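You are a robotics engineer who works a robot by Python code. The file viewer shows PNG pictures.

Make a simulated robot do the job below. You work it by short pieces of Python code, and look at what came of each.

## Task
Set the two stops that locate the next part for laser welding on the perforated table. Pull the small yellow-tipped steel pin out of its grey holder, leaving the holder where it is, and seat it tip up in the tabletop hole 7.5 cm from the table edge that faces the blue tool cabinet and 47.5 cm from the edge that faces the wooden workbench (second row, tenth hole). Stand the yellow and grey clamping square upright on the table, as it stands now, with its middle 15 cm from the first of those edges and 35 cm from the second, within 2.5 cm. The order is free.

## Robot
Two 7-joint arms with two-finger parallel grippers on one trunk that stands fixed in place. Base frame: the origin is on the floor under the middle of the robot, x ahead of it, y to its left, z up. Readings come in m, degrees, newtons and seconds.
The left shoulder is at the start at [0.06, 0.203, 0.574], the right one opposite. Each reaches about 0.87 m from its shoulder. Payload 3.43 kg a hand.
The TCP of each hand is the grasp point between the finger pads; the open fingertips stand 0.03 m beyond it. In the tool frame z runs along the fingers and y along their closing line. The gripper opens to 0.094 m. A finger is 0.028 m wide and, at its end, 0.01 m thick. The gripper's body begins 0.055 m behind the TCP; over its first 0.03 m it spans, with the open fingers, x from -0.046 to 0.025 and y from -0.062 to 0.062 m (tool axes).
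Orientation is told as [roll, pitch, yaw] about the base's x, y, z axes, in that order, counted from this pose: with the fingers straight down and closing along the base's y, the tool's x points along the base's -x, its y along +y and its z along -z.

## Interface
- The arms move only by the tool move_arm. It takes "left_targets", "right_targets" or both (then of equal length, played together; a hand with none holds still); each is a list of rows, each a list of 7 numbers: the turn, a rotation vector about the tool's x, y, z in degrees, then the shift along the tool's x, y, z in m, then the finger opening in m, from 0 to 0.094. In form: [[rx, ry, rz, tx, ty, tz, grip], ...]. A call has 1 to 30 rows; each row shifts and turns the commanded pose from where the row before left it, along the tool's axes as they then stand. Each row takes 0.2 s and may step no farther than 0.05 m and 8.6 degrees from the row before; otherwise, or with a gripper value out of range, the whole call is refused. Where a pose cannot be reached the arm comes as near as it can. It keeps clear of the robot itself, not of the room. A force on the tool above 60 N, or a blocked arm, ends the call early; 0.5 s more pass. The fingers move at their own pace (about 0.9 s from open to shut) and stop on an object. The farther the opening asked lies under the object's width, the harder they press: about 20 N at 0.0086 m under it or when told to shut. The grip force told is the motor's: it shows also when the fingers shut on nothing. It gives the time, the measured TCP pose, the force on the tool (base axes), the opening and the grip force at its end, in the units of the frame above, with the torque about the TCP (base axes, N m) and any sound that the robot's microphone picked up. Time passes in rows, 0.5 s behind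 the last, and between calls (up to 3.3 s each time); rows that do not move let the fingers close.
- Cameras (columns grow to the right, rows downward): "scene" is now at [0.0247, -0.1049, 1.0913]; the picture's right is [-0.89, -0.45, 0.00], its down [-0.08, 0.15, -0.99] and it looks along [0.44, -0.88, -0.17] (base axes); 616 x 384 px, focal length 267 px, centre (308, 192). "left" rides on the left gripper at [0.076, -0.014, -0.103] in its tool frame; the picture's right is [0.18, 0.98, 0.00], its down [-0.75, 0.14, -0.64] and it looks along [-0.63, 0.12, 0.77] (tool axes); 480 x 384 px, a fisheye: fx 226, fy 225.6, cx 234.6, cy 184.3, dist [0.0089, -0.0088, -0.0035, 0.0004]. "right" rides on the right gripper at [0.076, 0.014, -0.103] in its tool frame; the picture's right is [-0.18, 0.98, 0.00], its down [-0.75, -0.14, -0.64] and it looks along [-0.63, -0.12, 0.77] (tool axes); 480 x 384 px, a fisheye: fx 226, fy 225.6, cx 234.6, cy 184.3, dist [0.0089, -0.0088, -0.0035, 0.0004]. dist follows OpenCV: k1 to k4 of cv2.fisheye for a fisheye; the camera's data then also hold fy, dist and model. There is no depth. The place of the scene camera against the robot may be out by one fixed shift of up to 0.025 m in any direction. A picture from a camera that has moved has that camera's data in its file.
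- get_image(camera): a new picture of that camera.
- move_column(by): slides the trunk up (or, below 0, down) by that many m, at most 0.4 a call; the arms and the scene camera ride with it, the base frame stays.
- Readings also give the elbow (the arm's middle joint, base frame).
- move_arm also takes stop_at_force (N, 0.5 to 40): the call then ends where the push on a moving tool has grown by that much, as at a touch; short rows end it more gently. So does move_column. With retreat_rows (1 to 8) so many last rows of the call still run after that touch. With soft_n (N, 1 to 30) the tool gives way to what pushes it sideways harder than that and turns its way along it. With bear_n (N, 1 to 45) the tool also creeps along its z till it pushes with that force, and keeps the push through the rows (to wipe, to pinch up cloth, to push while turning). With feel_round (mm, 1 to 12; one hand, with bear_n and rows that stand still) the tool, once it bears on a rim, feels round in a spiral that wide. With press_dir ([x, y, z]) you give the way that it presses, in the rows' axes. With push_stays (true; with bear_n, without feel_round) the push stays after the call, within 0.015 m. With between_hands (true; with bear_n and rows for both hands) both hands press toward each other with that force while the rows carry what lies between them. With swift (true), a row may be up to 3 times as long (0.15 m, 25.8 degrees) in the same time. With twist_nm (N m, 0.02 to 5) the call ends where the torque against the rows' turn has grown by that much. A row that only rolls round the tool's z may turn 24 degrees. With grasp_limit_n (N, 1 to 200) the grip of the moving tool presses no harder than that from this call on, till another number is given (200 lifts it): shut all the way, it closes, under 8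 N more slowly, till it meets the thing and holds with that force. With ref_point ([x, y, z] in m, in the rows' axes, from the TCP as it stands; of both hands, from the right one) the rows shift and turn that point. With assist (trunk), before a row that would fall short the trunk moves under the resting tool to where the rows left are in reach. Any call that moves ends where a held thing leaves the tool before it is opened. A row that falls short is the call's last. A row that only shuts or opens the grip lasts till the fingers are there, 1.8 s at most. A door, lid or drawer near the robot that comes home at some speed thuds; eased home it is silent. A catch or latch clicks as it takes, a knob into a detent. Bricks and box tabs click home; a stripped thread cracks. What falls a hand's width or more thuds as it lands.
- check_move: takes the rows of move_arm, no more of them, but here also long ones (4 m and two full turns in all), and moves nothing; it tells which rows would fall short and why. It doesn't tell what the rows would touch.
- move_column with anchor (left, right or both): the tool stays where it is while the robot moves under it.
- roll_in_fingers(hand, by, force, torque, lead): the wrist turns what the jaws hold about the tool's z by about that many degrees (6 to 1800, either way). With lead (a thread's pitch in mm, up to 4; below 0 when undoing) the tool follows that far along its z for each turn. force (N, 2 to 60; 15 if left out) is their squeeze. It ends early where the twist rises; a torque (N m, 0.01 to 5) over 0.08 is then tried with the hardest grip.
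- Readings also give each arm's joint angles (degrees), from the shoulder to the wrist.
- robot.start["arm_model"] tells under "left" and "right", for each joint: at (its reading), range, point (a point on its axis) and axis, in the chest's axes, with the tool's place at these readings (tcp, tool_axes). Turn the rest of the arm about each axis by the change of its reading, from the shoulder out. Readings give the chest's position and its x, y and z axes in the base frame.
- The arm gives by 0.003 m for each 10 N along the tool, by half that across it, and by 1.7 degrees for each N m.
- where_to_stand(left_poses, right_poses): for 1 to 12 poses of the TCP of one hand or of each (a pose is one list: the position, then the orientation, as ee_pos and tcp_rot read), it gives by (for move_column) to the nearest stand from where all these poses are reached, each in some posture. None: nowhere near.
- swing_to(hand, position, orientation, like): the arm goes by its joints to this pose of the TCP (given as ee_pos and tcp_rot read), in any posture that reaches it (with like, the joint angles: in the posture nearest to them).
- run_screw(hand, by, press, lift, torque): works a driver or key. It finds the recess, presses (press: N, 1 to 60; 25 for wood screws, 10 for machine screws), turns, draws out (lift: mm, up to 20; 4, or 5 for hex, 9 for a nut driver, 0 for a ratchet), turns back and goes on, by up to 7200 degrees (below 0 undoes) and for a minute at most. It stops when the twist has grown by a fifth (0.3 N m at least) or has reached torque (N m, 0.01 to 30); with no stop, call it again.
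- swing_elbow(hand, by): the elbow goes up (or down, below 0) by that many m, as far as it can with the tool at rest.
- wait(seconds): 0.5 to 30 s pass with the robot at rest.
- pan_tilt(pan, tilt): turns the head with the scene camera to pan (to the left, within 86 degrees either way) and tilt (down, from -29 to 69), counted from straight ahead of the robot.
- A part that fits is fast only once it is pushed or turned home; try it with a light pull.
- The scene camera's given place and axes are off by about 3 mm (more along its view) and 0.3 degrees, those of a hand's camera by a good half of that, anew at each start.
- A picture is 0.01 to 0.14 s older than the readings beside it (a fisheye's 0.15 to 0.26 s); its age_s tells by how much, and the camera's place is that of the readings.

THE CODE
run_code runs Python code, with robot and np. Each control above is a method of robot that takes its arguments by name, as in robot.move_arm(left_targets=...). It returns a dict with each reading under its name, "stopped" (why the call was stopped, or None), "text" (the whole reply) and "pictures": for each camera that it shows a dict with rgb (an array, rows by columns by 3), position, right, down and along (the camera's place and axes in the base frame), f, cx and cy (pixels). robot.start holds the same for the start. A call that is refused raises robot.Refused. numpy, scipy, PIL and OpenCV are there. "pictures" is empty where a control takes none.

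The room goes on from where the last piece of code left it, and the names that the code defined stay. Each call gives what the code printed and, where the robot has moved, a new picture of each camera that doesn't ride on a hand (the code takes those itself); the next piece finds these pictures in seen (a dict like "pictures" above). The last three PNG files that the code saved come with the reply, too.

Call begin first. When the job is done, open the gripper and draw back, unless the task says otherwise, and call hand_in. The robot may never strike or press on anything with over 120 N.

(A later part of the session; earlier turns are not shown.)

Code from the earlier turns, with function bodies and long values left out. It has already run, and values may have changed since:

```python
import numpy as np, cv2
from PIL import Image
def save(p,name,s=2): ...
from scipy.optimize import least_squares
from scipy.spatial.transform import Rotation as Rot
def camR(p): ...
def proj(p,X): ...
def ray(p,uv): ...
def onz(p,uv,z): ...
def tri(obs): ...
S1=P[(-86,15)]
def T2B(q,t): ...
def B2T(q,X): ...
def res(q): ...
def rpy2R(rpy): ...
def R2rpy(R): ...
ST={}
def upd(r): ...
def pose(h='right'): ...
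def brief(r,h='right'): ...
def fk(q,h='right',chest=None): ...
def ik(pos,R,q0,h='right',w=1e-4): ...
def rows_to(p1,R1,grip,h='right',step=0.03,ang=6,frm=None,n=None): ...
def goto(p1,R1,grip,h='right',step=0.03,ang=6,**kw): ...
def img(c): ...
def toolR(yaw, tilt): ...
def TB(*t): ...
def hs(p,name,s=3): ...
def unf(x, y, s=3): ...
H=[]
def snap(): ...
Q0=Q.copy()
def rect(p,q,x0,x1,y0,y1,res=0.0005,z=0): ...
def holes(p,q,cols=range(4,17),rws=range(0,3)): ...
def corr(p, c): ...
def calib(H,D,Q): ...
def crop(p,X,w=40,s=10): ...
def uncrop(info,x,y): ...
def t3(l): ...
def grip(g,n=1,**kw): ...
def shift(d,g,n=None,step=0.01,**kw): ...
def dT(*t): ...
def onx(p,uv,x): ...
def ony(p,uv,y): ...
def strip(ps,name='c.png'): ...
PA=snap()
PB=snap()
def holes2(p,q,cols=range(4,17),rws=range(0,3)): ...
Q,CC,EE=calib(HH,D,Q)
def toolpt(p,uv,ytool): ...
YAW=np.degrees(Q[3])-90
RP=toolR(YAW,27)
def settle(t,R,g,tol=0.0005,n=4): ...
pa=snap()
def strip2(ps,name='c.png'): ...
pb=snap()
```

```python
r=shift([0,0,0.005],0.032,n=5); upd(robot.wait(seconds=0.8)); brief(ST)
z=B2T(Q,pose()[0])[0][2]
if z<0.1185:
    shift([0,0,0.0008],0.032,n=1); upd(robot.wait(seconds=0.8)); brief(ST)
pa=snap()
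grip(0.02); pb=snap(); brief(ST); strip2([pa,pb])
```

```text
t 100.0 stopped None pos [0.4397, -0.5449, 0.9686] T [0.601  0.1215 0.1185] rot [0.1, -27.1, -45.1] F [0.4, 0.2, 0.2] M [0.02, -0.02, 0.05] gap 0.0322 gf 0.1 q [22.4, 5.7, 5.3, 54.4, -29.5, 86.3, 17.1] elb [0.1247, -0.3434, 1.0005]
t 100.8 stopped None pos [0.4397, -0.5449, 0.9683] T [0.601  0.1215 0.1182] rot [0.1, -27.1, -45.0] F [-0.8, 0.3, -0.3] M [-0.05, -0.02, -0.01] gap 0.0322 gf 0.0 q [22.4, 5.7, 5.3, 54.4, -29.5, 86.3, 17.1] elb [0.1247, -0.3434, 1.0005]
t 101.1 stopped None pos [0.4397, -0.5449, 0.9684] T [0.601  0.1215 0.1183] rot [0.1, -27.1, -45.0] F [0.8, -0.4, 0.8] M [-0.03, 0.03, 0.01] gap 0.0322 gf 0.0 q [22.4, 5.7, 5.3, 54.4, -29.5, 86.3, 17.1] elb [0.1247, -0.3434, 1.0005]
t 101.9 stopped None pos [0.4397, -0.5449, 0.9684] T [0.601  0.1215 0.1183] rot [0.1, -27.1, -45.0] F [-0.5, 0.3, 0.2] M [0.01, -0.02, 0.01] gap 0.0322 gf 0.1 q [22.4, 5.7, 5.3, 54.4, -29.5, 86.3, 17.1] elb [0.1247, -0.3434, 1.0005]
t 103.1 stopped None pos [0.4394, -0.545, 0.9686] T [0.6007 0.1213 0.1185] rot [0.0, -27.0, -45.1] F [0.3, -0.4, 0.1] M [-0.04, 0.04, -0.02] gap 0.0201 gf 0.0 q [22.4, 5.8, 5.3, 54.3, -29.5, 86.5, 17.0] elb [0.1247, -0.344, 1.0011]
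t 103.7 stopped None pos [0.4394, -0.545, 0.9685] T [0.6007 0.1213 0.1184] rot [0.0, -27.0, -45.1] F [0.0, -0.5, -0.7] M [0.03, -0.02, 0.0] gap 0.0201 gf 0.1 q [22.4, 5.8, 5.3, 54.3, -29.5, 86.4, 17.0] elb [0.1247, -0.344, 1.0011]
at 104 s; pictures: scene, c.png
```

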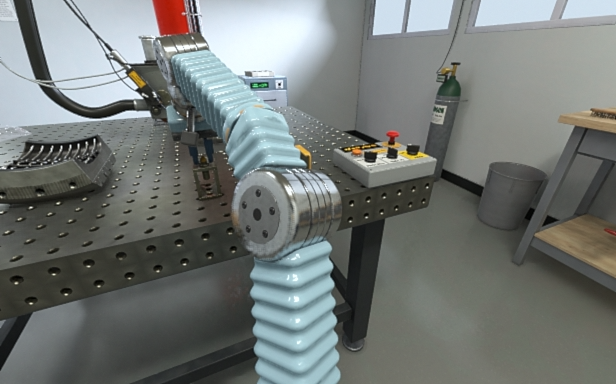

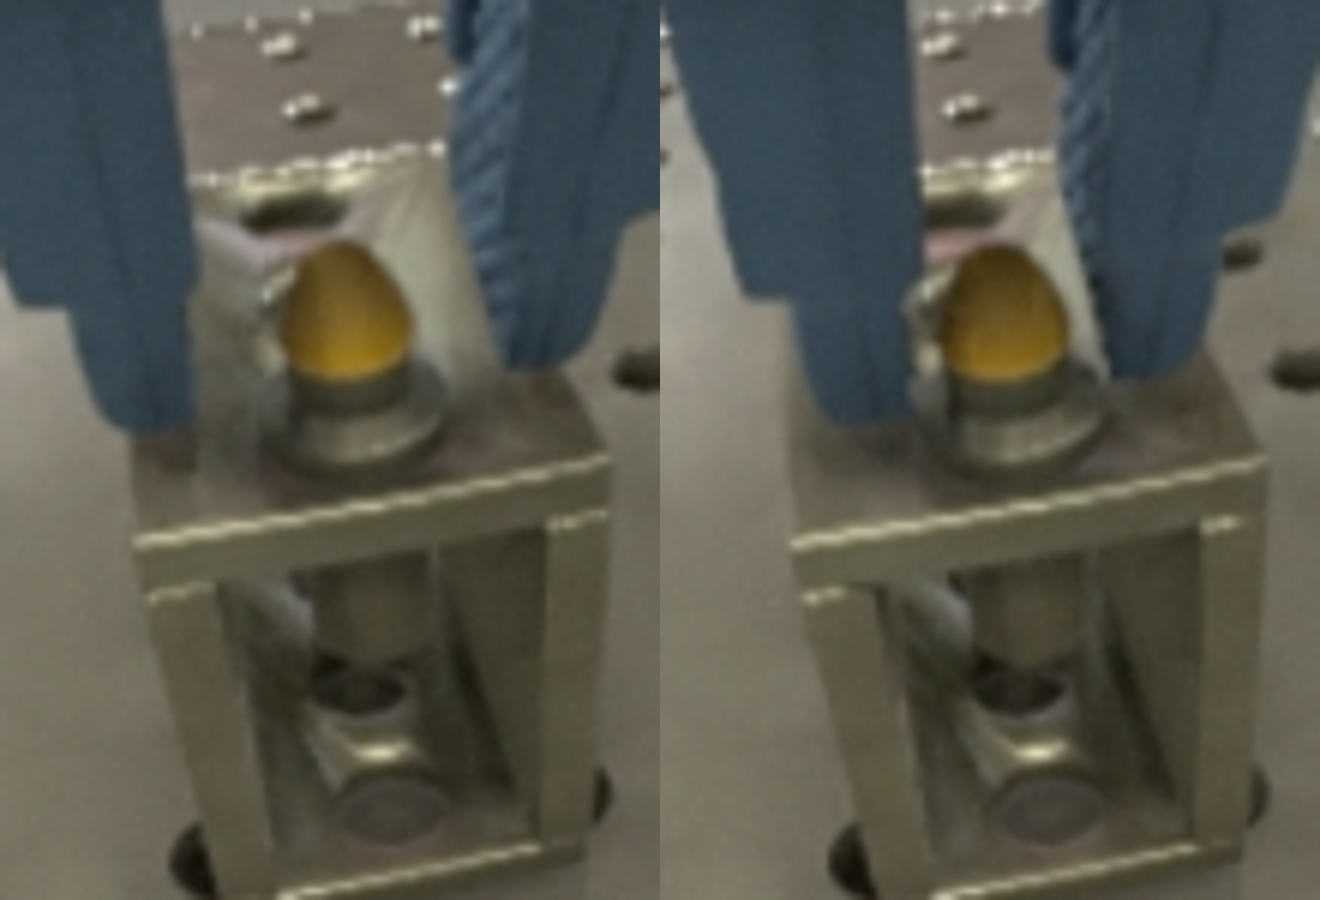

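```python
grip(0.0); pa=snap(); brief(ST); print(ST['right_mean force']); GP=pose()
if 0.009<ST['right_finger_gap']<0.019:
    shift([0,0,0.006],0.0,n=6,stop_at_force=5)
pb=snap(); brief(ST); print(ST['right_mean force']); strip2([pa,pb])
```

```text
t 104.3 stopped None pos [0.4398, -0.5449, 0.9688] T [0.6011 0.1215 0.1187] rot [0.1, -26.9, -45.0] F [-0.1, -0.4, -0.2] M [0.02, 0.03, -0.02] gap 0.0141 gf 20.1 q [22.3, 6.0, 5.3, 54.0, -29.6, 86.7, 17.0] elb [0.1315, -0.3415, 1.0011]
t 104.9 stopped None pos [0.4395, -0.5451, 0.9688] T [0.6007 0.1215 0.1187] rot [0.1, -26.9, -45.0] F [0.7, -0.9, 0.2] M [0.03, 0.02, -0.03] gap 0.0141 gf 20.0 q [22.4, 5.9, 5.3, 54.0, -29.5, 86.7, 16.9] elb [0.1277, -0.3402, 1.0012]
[-0.23, -0.13, 0.19]
t 106.7 stopped None pos [0.4397, -0.5458, 0.9744] T [0.6004 0.1221 0.1243] rot [0.1, -26.9, -45.0] F [-0.2, 0.4, -1.0] M [0.01, 0.03, -0.03] gap 0.0141 gf 19.8 q [22.1, 6.7, 5.4, 51.7, -29.8, 88.1, 16.5] elb [0.1314, -0.3428, 0.9987]
t 107.3 stopped None pos [0.4396, -0.5458, 0.9748] T [0.6003 0.122  0.1247] rot [0.1, -26.9, -45.0] F [-0.4, 0.3, -1.0] M [0.01, 0.0, 0.02] gap 0.0141 gf 19.6 q [22.0, 6.8, 5.4, 51.6, -29.8, 88.2, 16.5] elb [0.1314, -0.3428, 0.9987]
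[0.03, 0.09, -0.47]
at 107 s; pictures: scene, c.png
```

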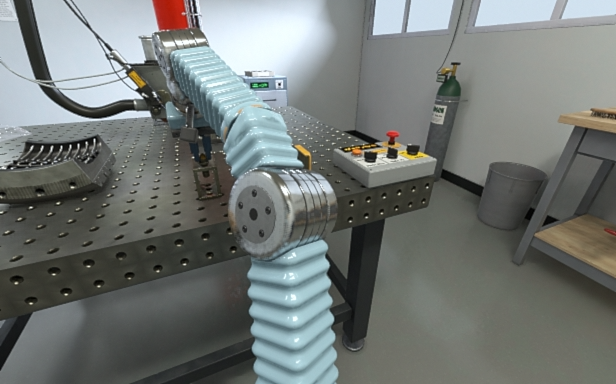

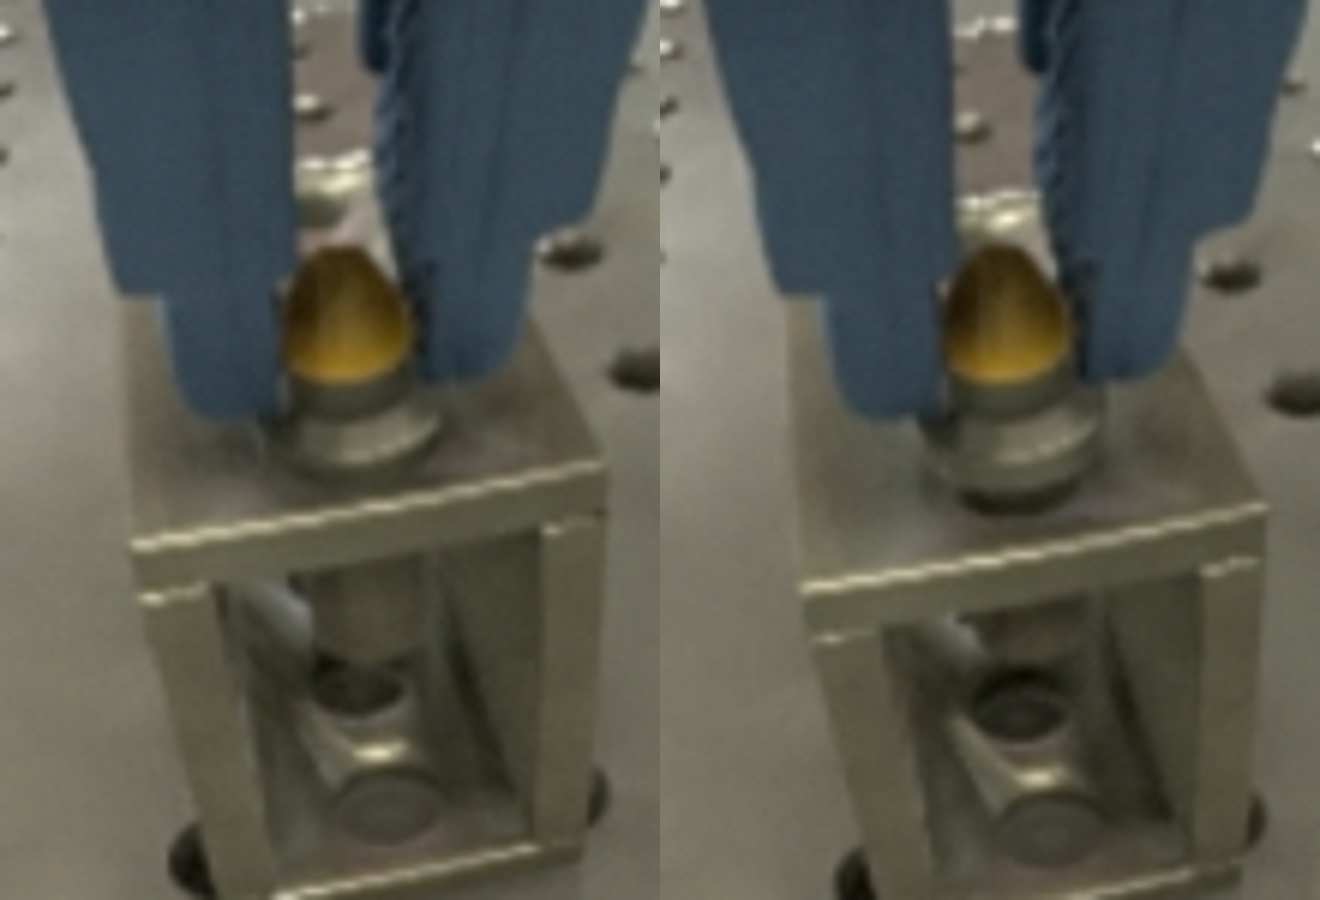

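```python
PG=pa
shift(dT(0,-0.0004,0.017),0.0,step=0.0015,stop_at_force=4)
pa=snap(); brief(ST); print(ST['right_mean force'])
if np.linalg.norm(ST['right_mean force'])<3:
    cur=B2T(Q,pose()[0])[0]
    shift(dT(0,0,0.162-cur[2]),0.0,step=0.0015,stop_at_force=4)
pb=snap(); brief(ST); print(ST['right_mean force']); strip2([pa,pb])
```

```text
t 110.2 stopped None pos [0.4376, -0.5448, 0.9939] T [0.5996 0.1199 0.1438] rot [0.2, -26.9, -45.0] F [-0.4, 0.6, -0.8] M [0.01, -0.01, 0.05] gap 0.0141 gf 20.0 q [20.8, 8.8, 5.8, 45.1, -30.8, 92.5, 15.2] elb [0.1443, -0.3453, 0.9988]
t 110.8 stopped None pos [0.4376, -0.5449, 0.9939] T [0.5995 0.12   0.1438] rot [0.1, -26.9, -45.2] F [1.4, 0.4, -0.9] M [0.05, -0.04, -0.04] gap 0.0141 gf 20.3 q [20.9, 8.9, 5.7, 45.0, -30.8, 92.6, 15.1] elb [0.1443, -0.3453, 0.9988]
[0.48, 0.54, -0.81]
t 114.0 stopped None pos [0.4377, -0.547, 1.0102] T [0.5981 0.1215 0.1601] rot [0.2, -26.9, -45.0] F [-0.1, -0.4, -1.7] M [-0.05, -0.02, -0.01] gap 0.0141 gf 19.9 q [19.2, 13.0, 5.9, 34.8, -32.5, 98.3, 12.9] elb [0.1676, -0.3453, 0.9867]
t 114.6 stopped None pos [0.4375, -0.5467, 1.01] T [0.5982 0.1212 0.1599] rot [0.1, -26.9, -45.0] F [0.0, -0.6, -1.0] M [-0.01, -0.02, -0.03] gap 0.0141 gf 20.0 q [19.2, 12.9, 5.9, 35.0, -32.5, 98.3, 12.9] elb [0.1657, -0.3464, 0.9897]
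[-0.05, 0.16, -0.47]
at 115 s; pictures: scene, c.png
```

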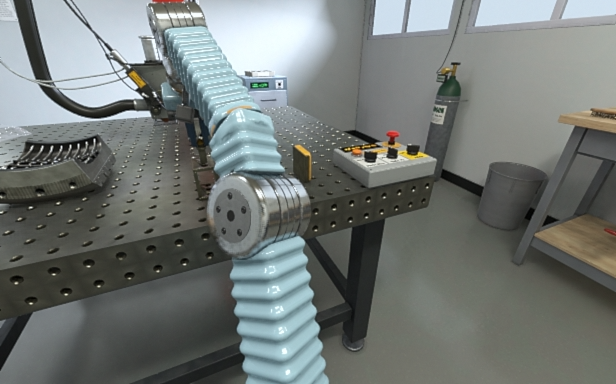

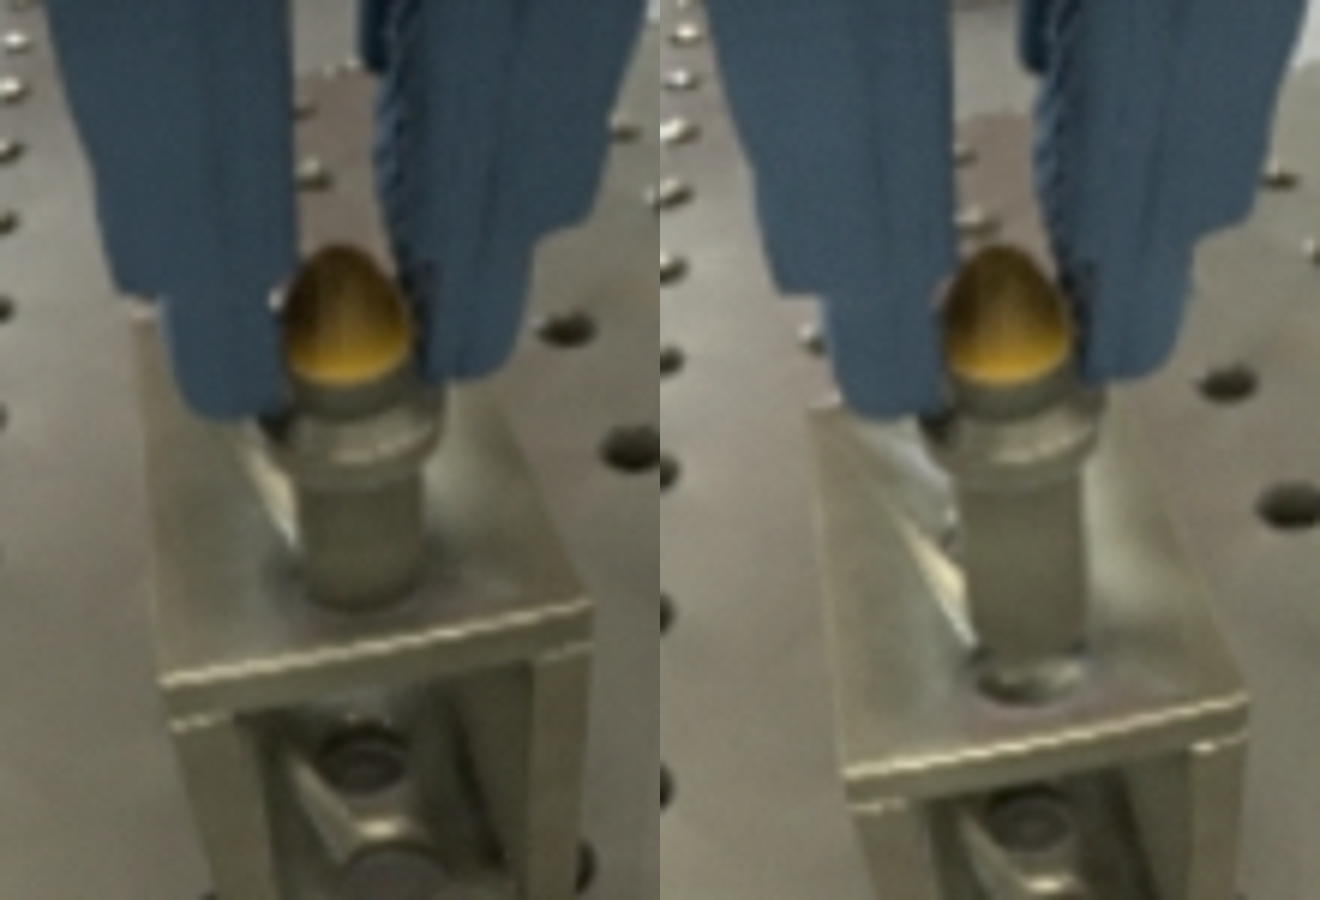

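```python
RG=GP[1]; off=B2T(Q,GP[0])[0]-np.array([.600,.125,.080]); print(off)
shift(dT(0,-0.05,0.002),0.0,step=0.005,stop_at_force=4)
goto(TB(.52,.0715,.14),RP,0.0,step=0.008)
goto(TB(.475+off[0],.075+off[1],.088),RP,0.0,step=0.005,stop_at_force=4)
p=snap(); brief(ST)
pc=corr(p,CC)
im=Image.fromarray(p['rgb'][::-1,::-1]).resize((1440,1152),Image.LANCZOS); a=np.array(im)
for i in range(5,14):
    for j in range(0,3):
        uv=proj(pc,TB(.025+.05*i,.025+.05*j,0))[0]; x,y=(479-uv[0]+.5)*3,(383-uv[1]+.5)*3
        cv2.circle(a,(int(x),int(y)),3,(255,0,0) if (i,j)==(9,1) else (0,255,0),-1); cv2.putText(a,f'{j+1},{i+1}',(int(x)+30,int(y)+25),0,0.5,(255,255,0),1)
Image.fromarray(a).save('h.png')
```

```text
[ 0.00074593 -0.00353711  0.0386823 ]
t 117.2 stopped None pos [0.4033, -0.5094, 1.0131] T [0.6004 0.0706 0.163 ] rot [0.1, -26.9, -45.0] F [-0.4, 0.8, -0.5] M [0.02, -0.03, -0.04] gap 0.0141 gf 20.1 q [17.4, 1.2, 6.8, 53.3, -32.7, 94.2, 19.0] elb [0.1031, -0.3288, 1.0124]
t 119.8 stopped None pos [0.3458, -0.5671, 0.9887] T [0.5189 0.0708 0.1386] rot [0.0, -26.8, -45.1] F [-0.3, 0.3, -0.8] M [0.05, 0.01, -0.02] gap 0.014 gf 19.7 q [24.5, -5.1, -2.6, 60.8, -23.4, 86.7, 7.6] elb [0.0654, -0.3252, 1.0129]
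t 123.0 stopped None pos [0.3176, -0.5979, 0.9379] T [0.4772 0.0727 0.0878] rot [0.1, -26.9, -45.0] F [-0.3, 0.0, -0.5] M [0.03, 0.01, -0.01] gap 0.014 gf 19.9 q [27.5, -9.4, -9.8, 73.1, -18.6, 76.0, 1.6] elb [0.0378, -0.3154, 1.0198]
t 123.6 stopped None pos [0.3173, -0.5981, 0.9378] T [0.4768 0.0726 0.0877] rot [0.0, -26.9, -45.0] F [0.0, 0.2, -0.3] M [-0.03, -0.02, 0.02] gap 0.0141 gf 20.4 q [27.5, -9.5, -9.8, 73.1, -18.6, 76.0, 1.6] elb [0.0378, -0.3154, 1.0198]
at 124 s; pictures: scene, h.png
```

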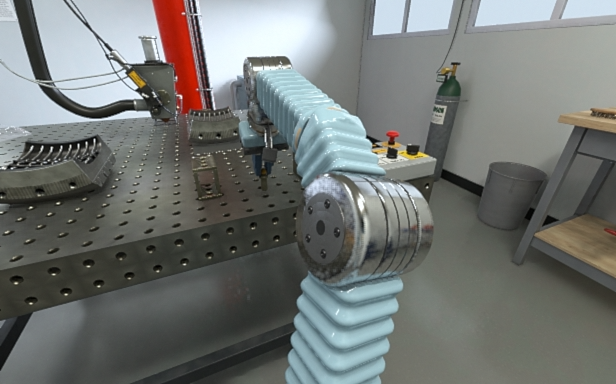

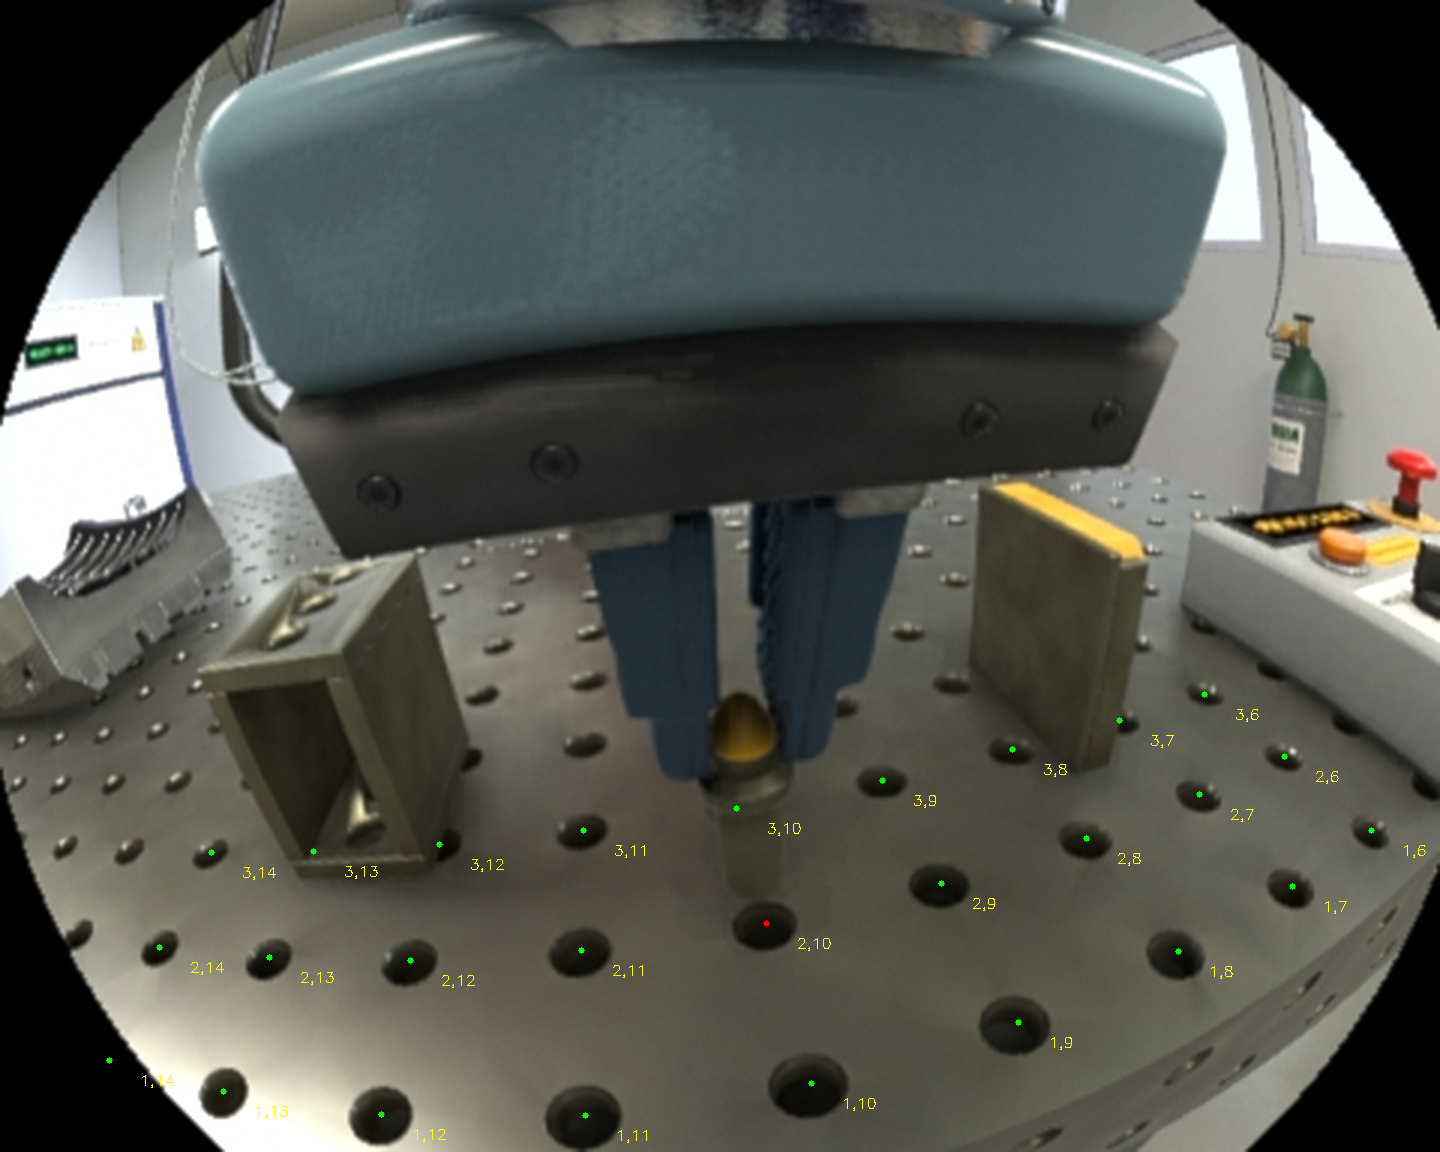

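```python
# corner check in the scene picture (scene-fitted frame)
def ony0(p,uv):
    d=ray(p,uv); o=B2T(Q0,p['position'])[0]; dd=B2T(Q0,p['position']+d)[0]-o; return (o+dd*(0-o[1])/dd[1]).round(4)
print('corner',ony0(S1,(1024/3,602/3)),ony0(S1,(1022/3,692/3)))
def pnp(p):
    pc=corr(p,CC); d=holes2(pc,Q)
    def rs(e): return np.r_[((proj(corr(p,CC+e),T2B(Q,[[h[0],h[1],0] for h in d]))-np.array([h[2] for h in d]))/0.3).ravel(),e[:3]/np.radians(.1),e[3:]/.001]
    f=least_squares(rs,np.zeros(6),loss='soft_l1',x_scale=1e-3); print(len(d),(f.x*[57.3,57.3,57.3,1e3,1e3,1e3]).round(2)); return corr(p,CC+f.x)
def ycen(p,X):
    uv=proj(p,X)[0]; u0,v0=int(uv[0])-22,int(uv[1])-22
    s=cv2.resize(p['rgb'][max(v0,0):v0+44,u0:u0+44],None,fx=4,fy=4,interpolation=cv2.INTER_CUBIC).astype(float)
    m=(s[...,0]-s[...,2])/(s[...,0]+s[...,2]+10)>0.38
    n,lab,st,ce=cv2.connectedComponentsWithStats(m.astype(np.uint8)); k=1+np.argmax(st[1:,4]); return np.array([u0,v0])+(ce[k]+.5)/4-.5
vs=[pnp(x) for x in (H[0],H[1],H[8],H[9],PA,PB)]
X,e=tri([(v,ycen(v,TB(.6,.125,.097))) for v in vs]); print(B2T(Q,X),e); YC=B2T(Q,X)[0]
pg=pnp(PG); pn=pnp(H[-1])
def cam(p,X): return camR(p)@(X-p['position'])
pin_c=[cam(pg,TB(YC[0],YC[1],z)) for z in (0.047,0.080,0.097)]
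print('yellow in PG',proj(pg,TB(*YC))[0],ycen(pg,TB(*YC)))
def pin_now(pn): return [B2T(Q,pn['position']+camR(pn).T@c)[0].round(4) for c in pin_c]
print(pin_now(pn))
```

```text
corner [ 0.004   0.     -0.0053] [ 0.0022  0.     -0.1012]
30 [ 0.01 -0.05 -0.    0.75 -0.14 -0.66]
29 [ 0.04 -0.02  0.04 -0.46  0.58 -0.11]
14 [-0.01 -0.06  0.04 -0.49 -0.31  0.37]
5 [-0.    0.02  0.01 -0.06  0.42 -0.41]
22 [ 0.02 -0.02  0.06  0.04  0.12  0.2 ]
10 [-0.    0.02 -0.04  0.31  0.   -0.29]
[[0.60027498 0.12408578 0.09728837]] [array([0.1, 0.1]), array([-0.1, -0.2]), array([-0.1,  0.1]), array([ 0.2, -0.1]), array([ 0.2, -0.2]), array([-0.3,  0.4])]
11 [-0.03 -0.   -0.02  0.42 -1.69  0.14]
15 [ 0.02  0.01  0.01 -0.37  1.06 -0.46]
yellow in PG [232.42373059 141.29190789] [232.05963612 139.8784142 ]
[array([0.4764, 0.0754, 0.0162]), array([0.4764, 0.0755, 0.0492]), array([0.4764, 0.0755, 0.0662])]
at 124 s; pictures: none, as the robot has not moved
```

```python
shift(dT(-0.0012,-0.0007,-0.012),0.0,step=0.0015,stop_at_force=3)
p=snap(); brief(ST); pn=pnp(p); print(pin_now(pn))
def viz(p,pn,name='c.png'):
    s=10; a=np.array(Image.fromarray(np.clip(255*(p['rgb'][::-1,::-1][220:330,200:300]/130.)**0.9,0,255).astype(np.uint8)).resize((1000,1100),Image.BICUBIC))
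    b=a.copy(); th=np.linspace(0,2*np.pi,40)
    def dr(c,r,col):
        uv=proj(pn,T2B(Q,np.c_[c[0]+r*np.cos(th),c[1]+r*np.sin(th),np.full(40,c[2])]))
        for u,v in uv: cv2.circle(b,(int((479-u+.5-200)*s),int((383-v+.5-220)*s)),2,col,-1)
    dr([.475,.075,0],.008,(0,255,0)); dr(pin_now(pn)[0],.0075,(255,0,0)); dr(pin_now(pn)[1],.011,(255,0,0))
    Image.fromarray(np.hstack([a,b])).save(name)
viz(p,pn)
```

```text
t 125.8 stopped None pos [0.316, -0.5983, 0.9255] T [0.4758 0.0718 0.0754] rot [0.0, -26.9, -45.0] F [-1.2, 0.6, -0.3] M [-0.02, -0.03, -0.03] gap 0.0141 gf 20.0 q [27.7, -10.4, -10.3, 76.6, -18.6, 73.4, 1.7] elb [0.0315, -0.3159, 1.0182]
t 126.4 stopped None pos [0.3158, -0.5983, 0.9257] T [0.4756 0.0717 0.0756] rot [0.0, -26.9, -45.0] F [0.7, 0.4, -1.3] M [0.0, 0.04, -0.02] gap 0.0141 gf 20.1 q [27.7, -10.4, -10.3, 76.5, -18.6, 73.4, 1.7] elb [0.0315, -0.3159, 1.0182]
15 [ 0.01  0.01  0.06 -1.2   0.45  0.57]
[array([0.4746, 0.0746, 0.003 ]), array([0.4746, 0.0746, 0.036 ]), array([0.4746, 0.0747, 0.053 ])]
at 126 s; pictures: scene, c.png
```

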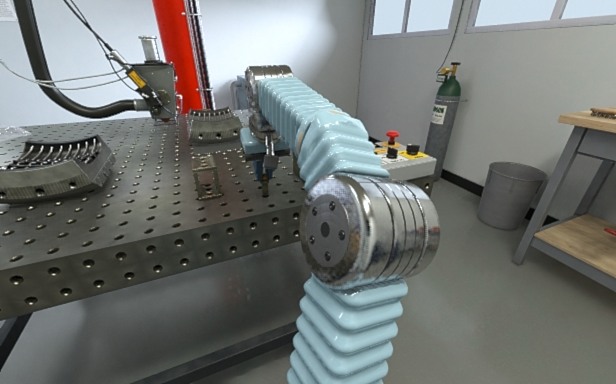

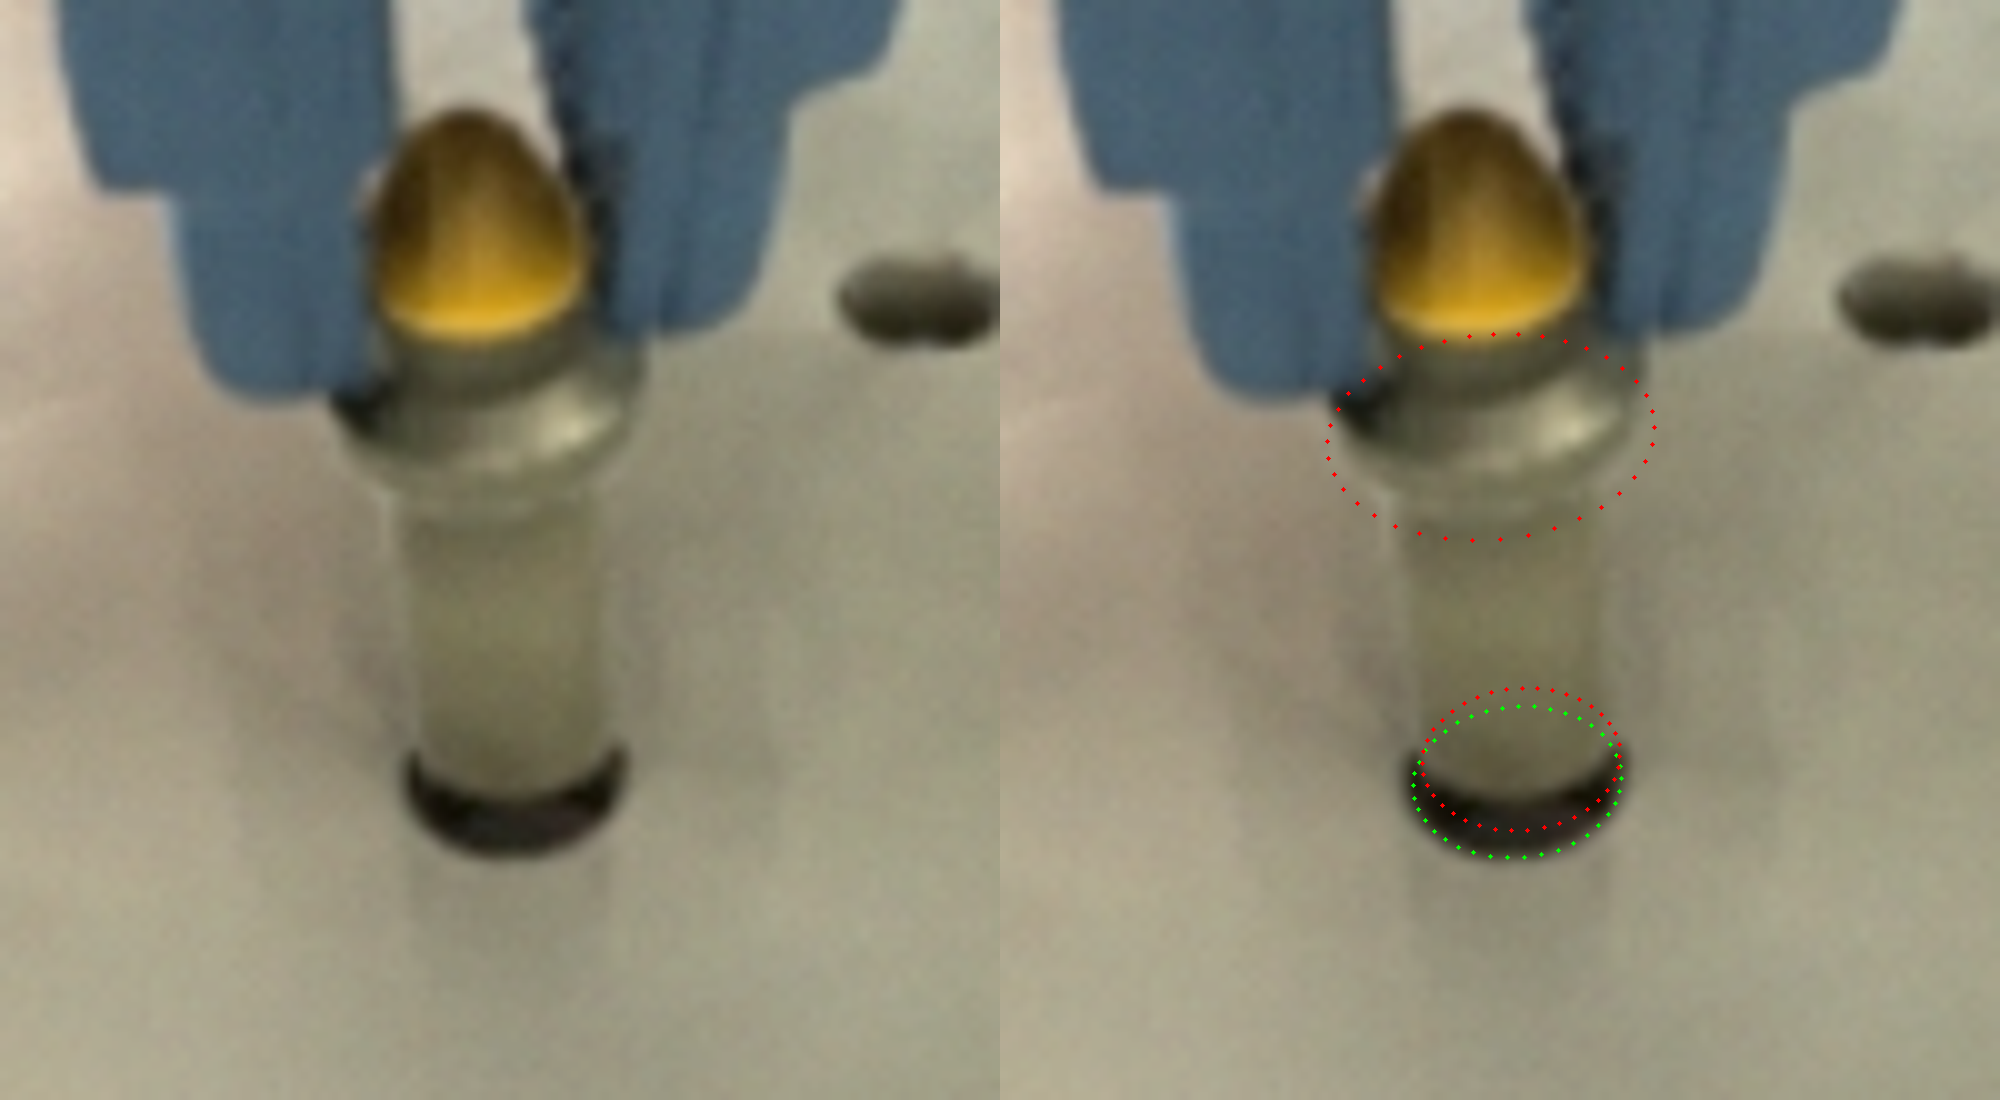

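```python
r=shift(dT(0,-0.0002,-0.014),0.0,step=0.0007,stop_at_force=3)
p=snap(); brief(ST); print(ST['right_mean force']); pn=pnp(p); print(pin_now(pn)); viz(p,pn)
```

```text
t 131.0 stopped None pos [0.3149, -0.5984, 0.9126] T [0.4749 0.0711 0.0625] rot [0.3, -27.3, -45.2] F [-0.6, 0.1, -0.3] M [0.02, -0.01, -0.01] gap 0.0141 gf 19.7 q [27.9, -11.3, -10.7, 80.1, -18.5, 70.3, 2.1] elb [0.0288, -0.3141, 1.0201]
t 131.6 stopped None pos [0.315, -0.5984, 0.9126] T [0.475  0.0712 0.0625] rot [0.3, -27.3, -45.2] F [0.4, -0.4, -1.2] M [0.04, 0.03, -0.02] gap 0.0141 gf 19.8 q [27.9, -11.3, -10.7, 80.0, -18.4, 70.4, 2.0] elb [0.0297, -0.3123, 1.0182]
[-0.08, 0.38, -0.75]
16 [ 0.02  0.12 -0.06 -0.48  1.59 -0.18]
[array([ 0.4751,  0.0749, -0.0102]), array([0.4749, 0.0747, 0.0228]), array([0.4749, 0.0746, 0.0398])]
at 132 s; pictures: scene, c.png
```

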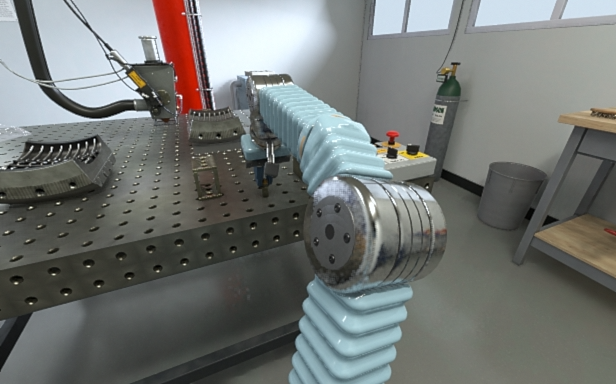

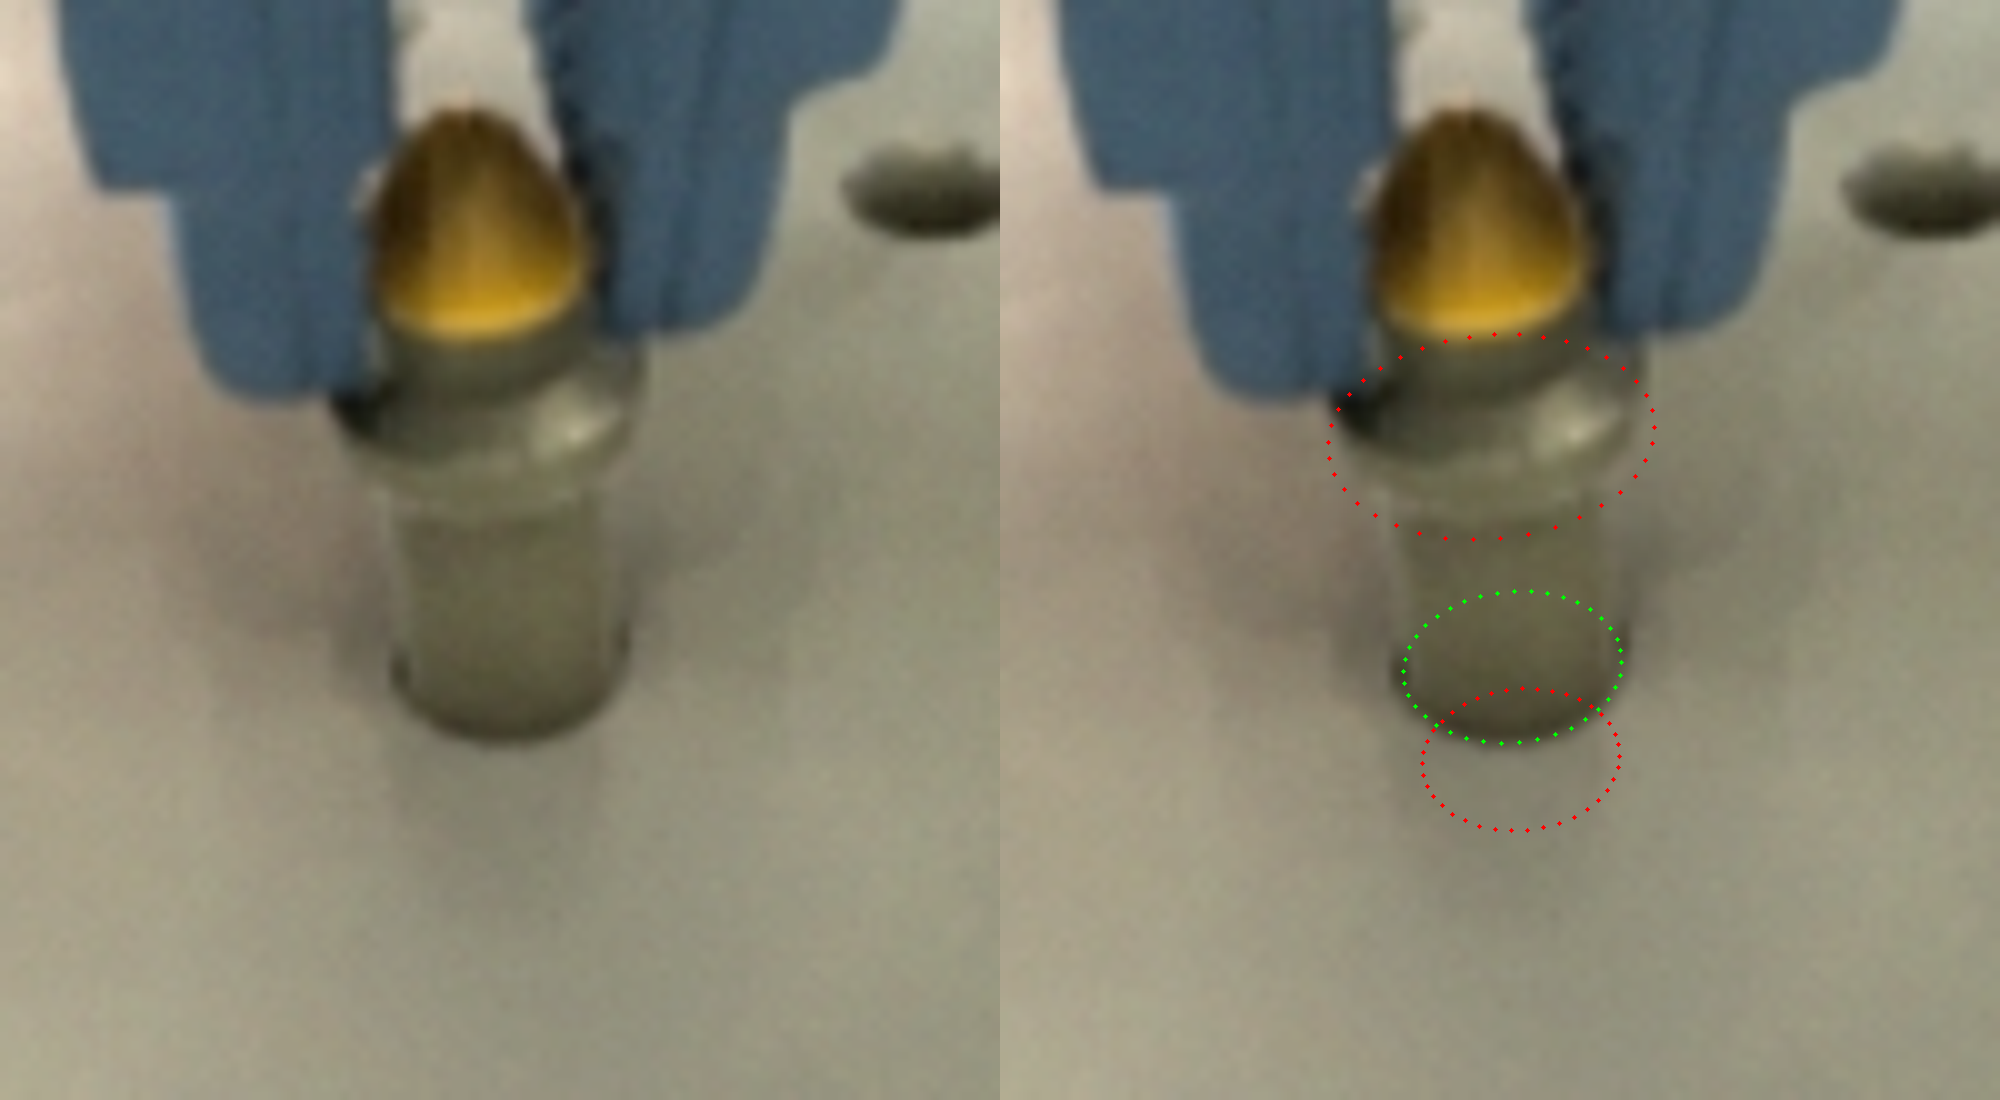

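```python
r=shift(dT(0,0,-0.029),0.0,n=30,stop_at_force=6)
p=snap(); brief(ST); print(ST['right_mean force']); pn=pnp(p); print(pin_now(pn)); viz(p,pn)
```

```text
t 137.8 stopped stopped in row 28 (right hand): the force on the tool changed by as much as was asked; the commanded pose now lies on the row's line, as far along as the tool got pos [0.3146, -0.5991, 0.8898] T [0.4742 0.0714 0.0397] rot [0.3, -27.3, -45.2] F [0.5, -1.0, -1.3] M [-0.04, -0.01, 0.0] gap 0.0141 gf 19.8 q [28.2, -12.1, -11.5, 85.1, -18.5, 66.0, 2.4] elb [0.023, -0.31, 1.017]
t 138.4 stopped None pos [0.3147, -0.5993, 0.8899] T [0.4741 0.0716 0.0398] rot [0.2, -27.1, -45.2] F [-1.5, 1.5, -0.6] M [0.09, 0.05, -0.02] gap 0.0141 gf 20.0 q [28.2, -11.9, -11.5, 84.8, -18.5, 66.3, 2.4] elb [0.0249, -0.3102, 1.0177]
[-0.98, 1.12, -0.53]
14 [-0.04  0.09 -0.03  0.46  0.96 -0.45]
[array([ 0.4752,  0.0756, -0.0339]), array([ 0.475 ,  0.0755, -0.0009]), array([0.4749, 0.0755, 0.0161])]
at 138 s; pictures: scene, c.png
```

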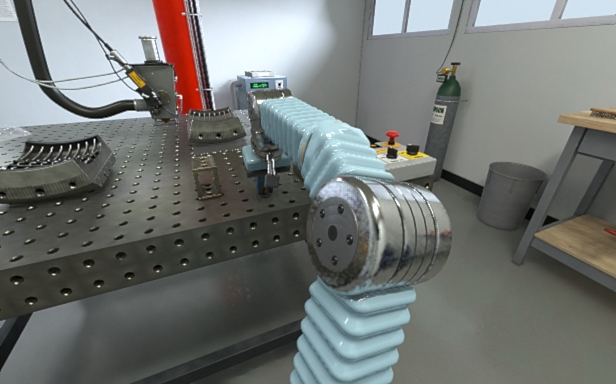

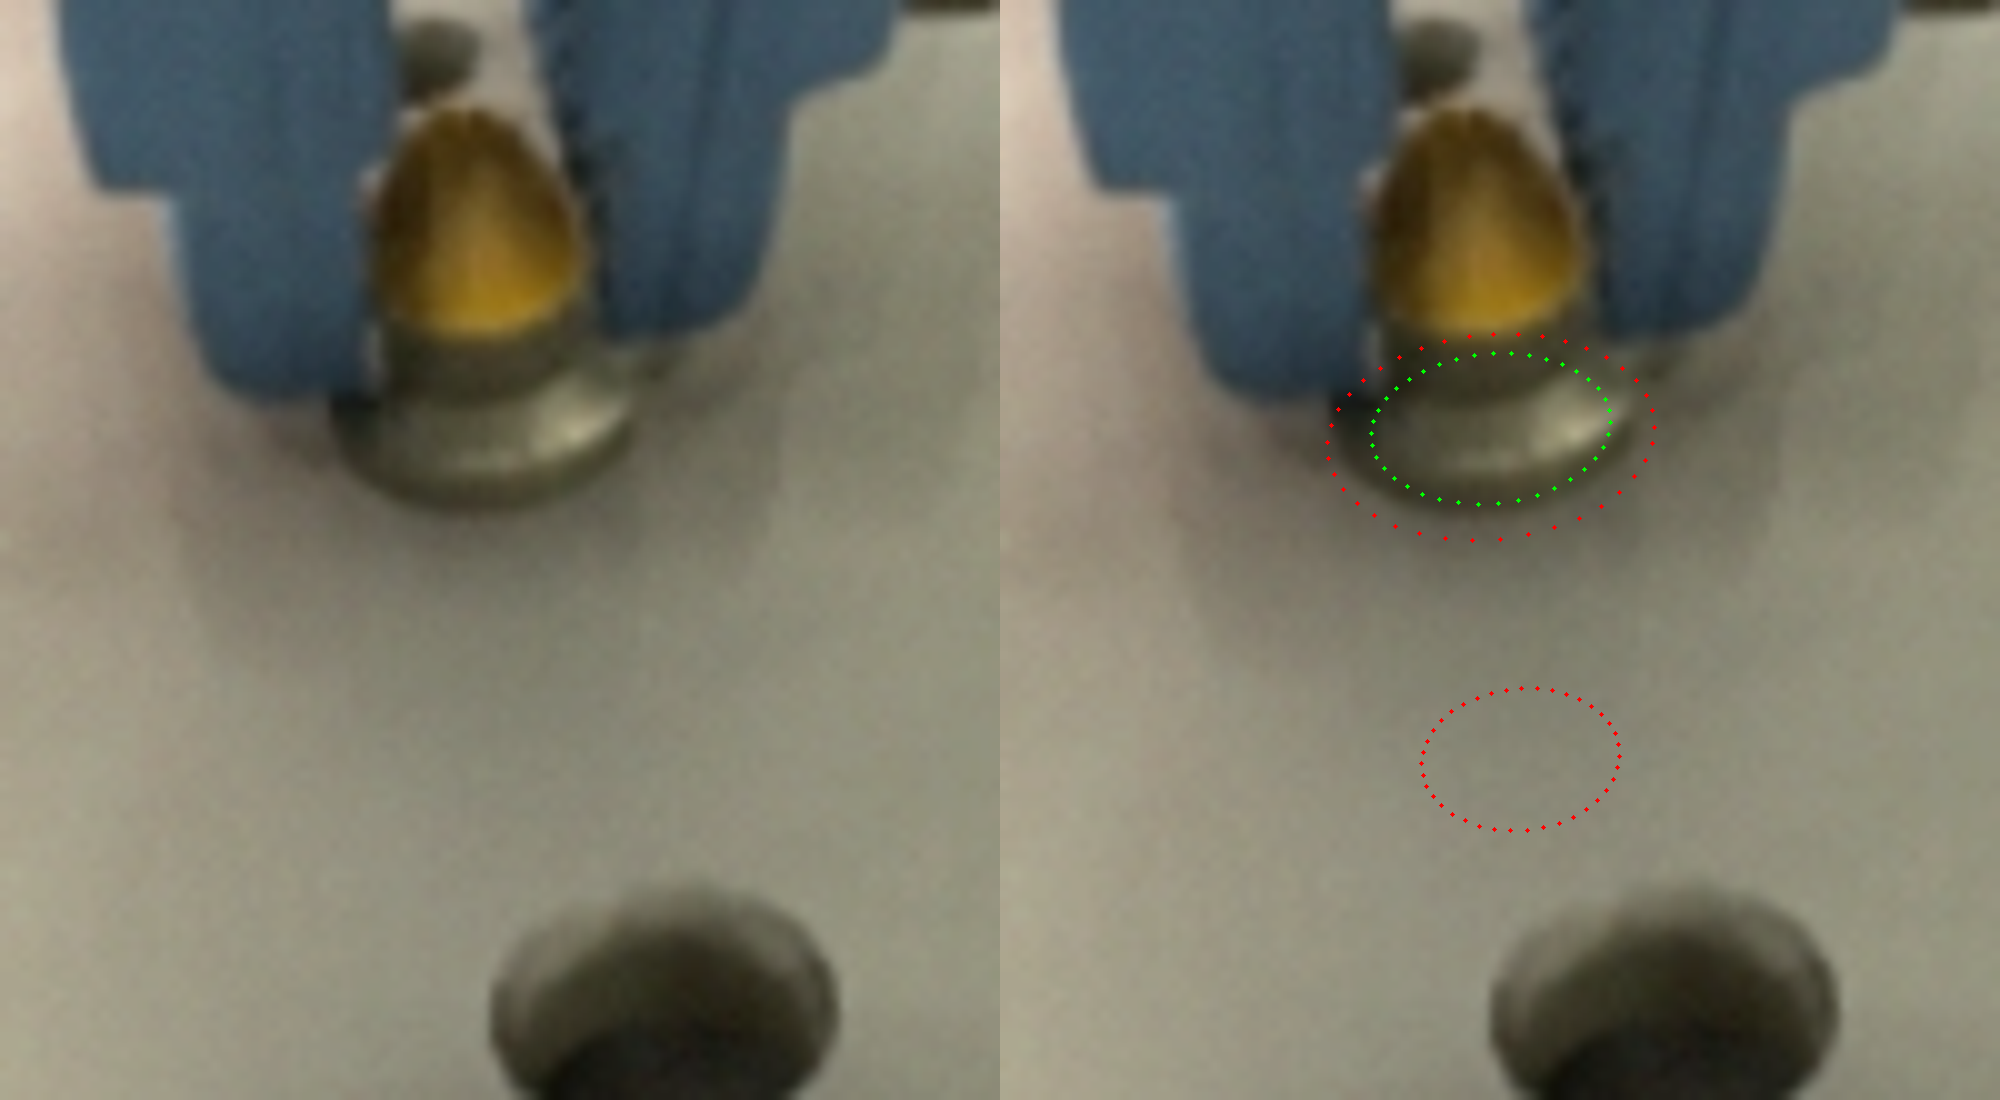

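```python
r=shift([0,0,-0.003],0.0,n=6,stop_at_force=14); upd(robot.wait(seconds=0.6)); print(ST['right_mean force']); brief(ST)
pa=snap()
if ST['right_mean force'][2]>4: shift([0,0,0.002],0.0,n=3)
grip(0.02); grip(0.045)
pb=snap()
shift([0,0,0.04],0.045,step=0.005)
pc_=snap(); strip2([pa,pb,pc_])
```

```text
t 139.8 stopped None pos [0.3148, -0.5989, 0.8898] T [0.4745 0.0714 0.0397] rot [0.1, -27.4, -45.1] F [-0.2, 1.0, 6.7] M [-0.04, 0.05, 0.02] gap 0.0141 gf 20.2 q [28.2, -12.1, -11.5, 85.2, -18.7, 65.8, 2.5] elb [0.0261, -0.3115, 1.0178]
[-0.14, 1.12, 5.65]
t 140.3 stopped None pos [0.3148, -0.599, 0.8898] T [0.4744 0.0715 0.0397] rot [0.1, -27.4, -45.1] F [-0.4, 0.5, 6.0] M [-0.03, 0.0, 0.0] gap 0.0141 gf 19.6 q [28.2, -12.1, -11.5, 85.2, -18.7, 65.8, 2.4] elb [0.0261, -0.3115, 1.0178]
t 141.7 stopped None pos [0.3149, -0.599, 0.8898] T [0.4745 0.0715 0.0397] rot [0.1, -27.2, -45.1] F [-1.5, 1.4, 1.0] M [0.04, 0.07, -0.05] gap 0.0141 gf 20.4 q [28.2, -11.9, -11.4, 85.0, -18.8, 66.1, 2.6] elb [0.0228, -0.3082, 1.0167]
t 142.3 stopped None pos [0.3162, -0.5988, 0.8882] T [0.4756 0.0723 0.0381] rot [0.1, -27.1, -45.1] F [-0.5, 0.1, 0.0] M [-0.03, -0.02, -0.02] gap 0.0201 gf 0.1 q [28.2, -11.7, -11.4, 84.8, -18.7, 66.2, 2.5] elb [0.0269, -0.3129, 1.0231]
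t 143.1 stopped None pos [0.3165, -0.5994, 0.8869] T [0.4753 0.073  0.0368] rot [0.0, -27.0, -45.1] F [-0.1, -0.5, -0.4] M [0.03, 0.0, 0.0] gap 0.0448 gf 0.1 q [28.2, -11.7, -11.5, 84.9, -18.7, 66.2, 2.5] elb [0.0269, -0.3129, 1.0231]
t 145.7 stopped None pos [0.316, -0.5997, 0.9272] T [0.4748 0.0728 0.0771] rot [0.0, -27.0, -45.1] F [0.1, -0.1, -0.6] M [0.01, -0.01, 0.01] gap 0.0448 gf 0.1 q [27.5, -10.3, -10.3, 76.1, -18.6, 73.7, 1.9] elb [0.0336, -0.3135, 1.0189]
at 146 s; pictures: scene, c.png
```

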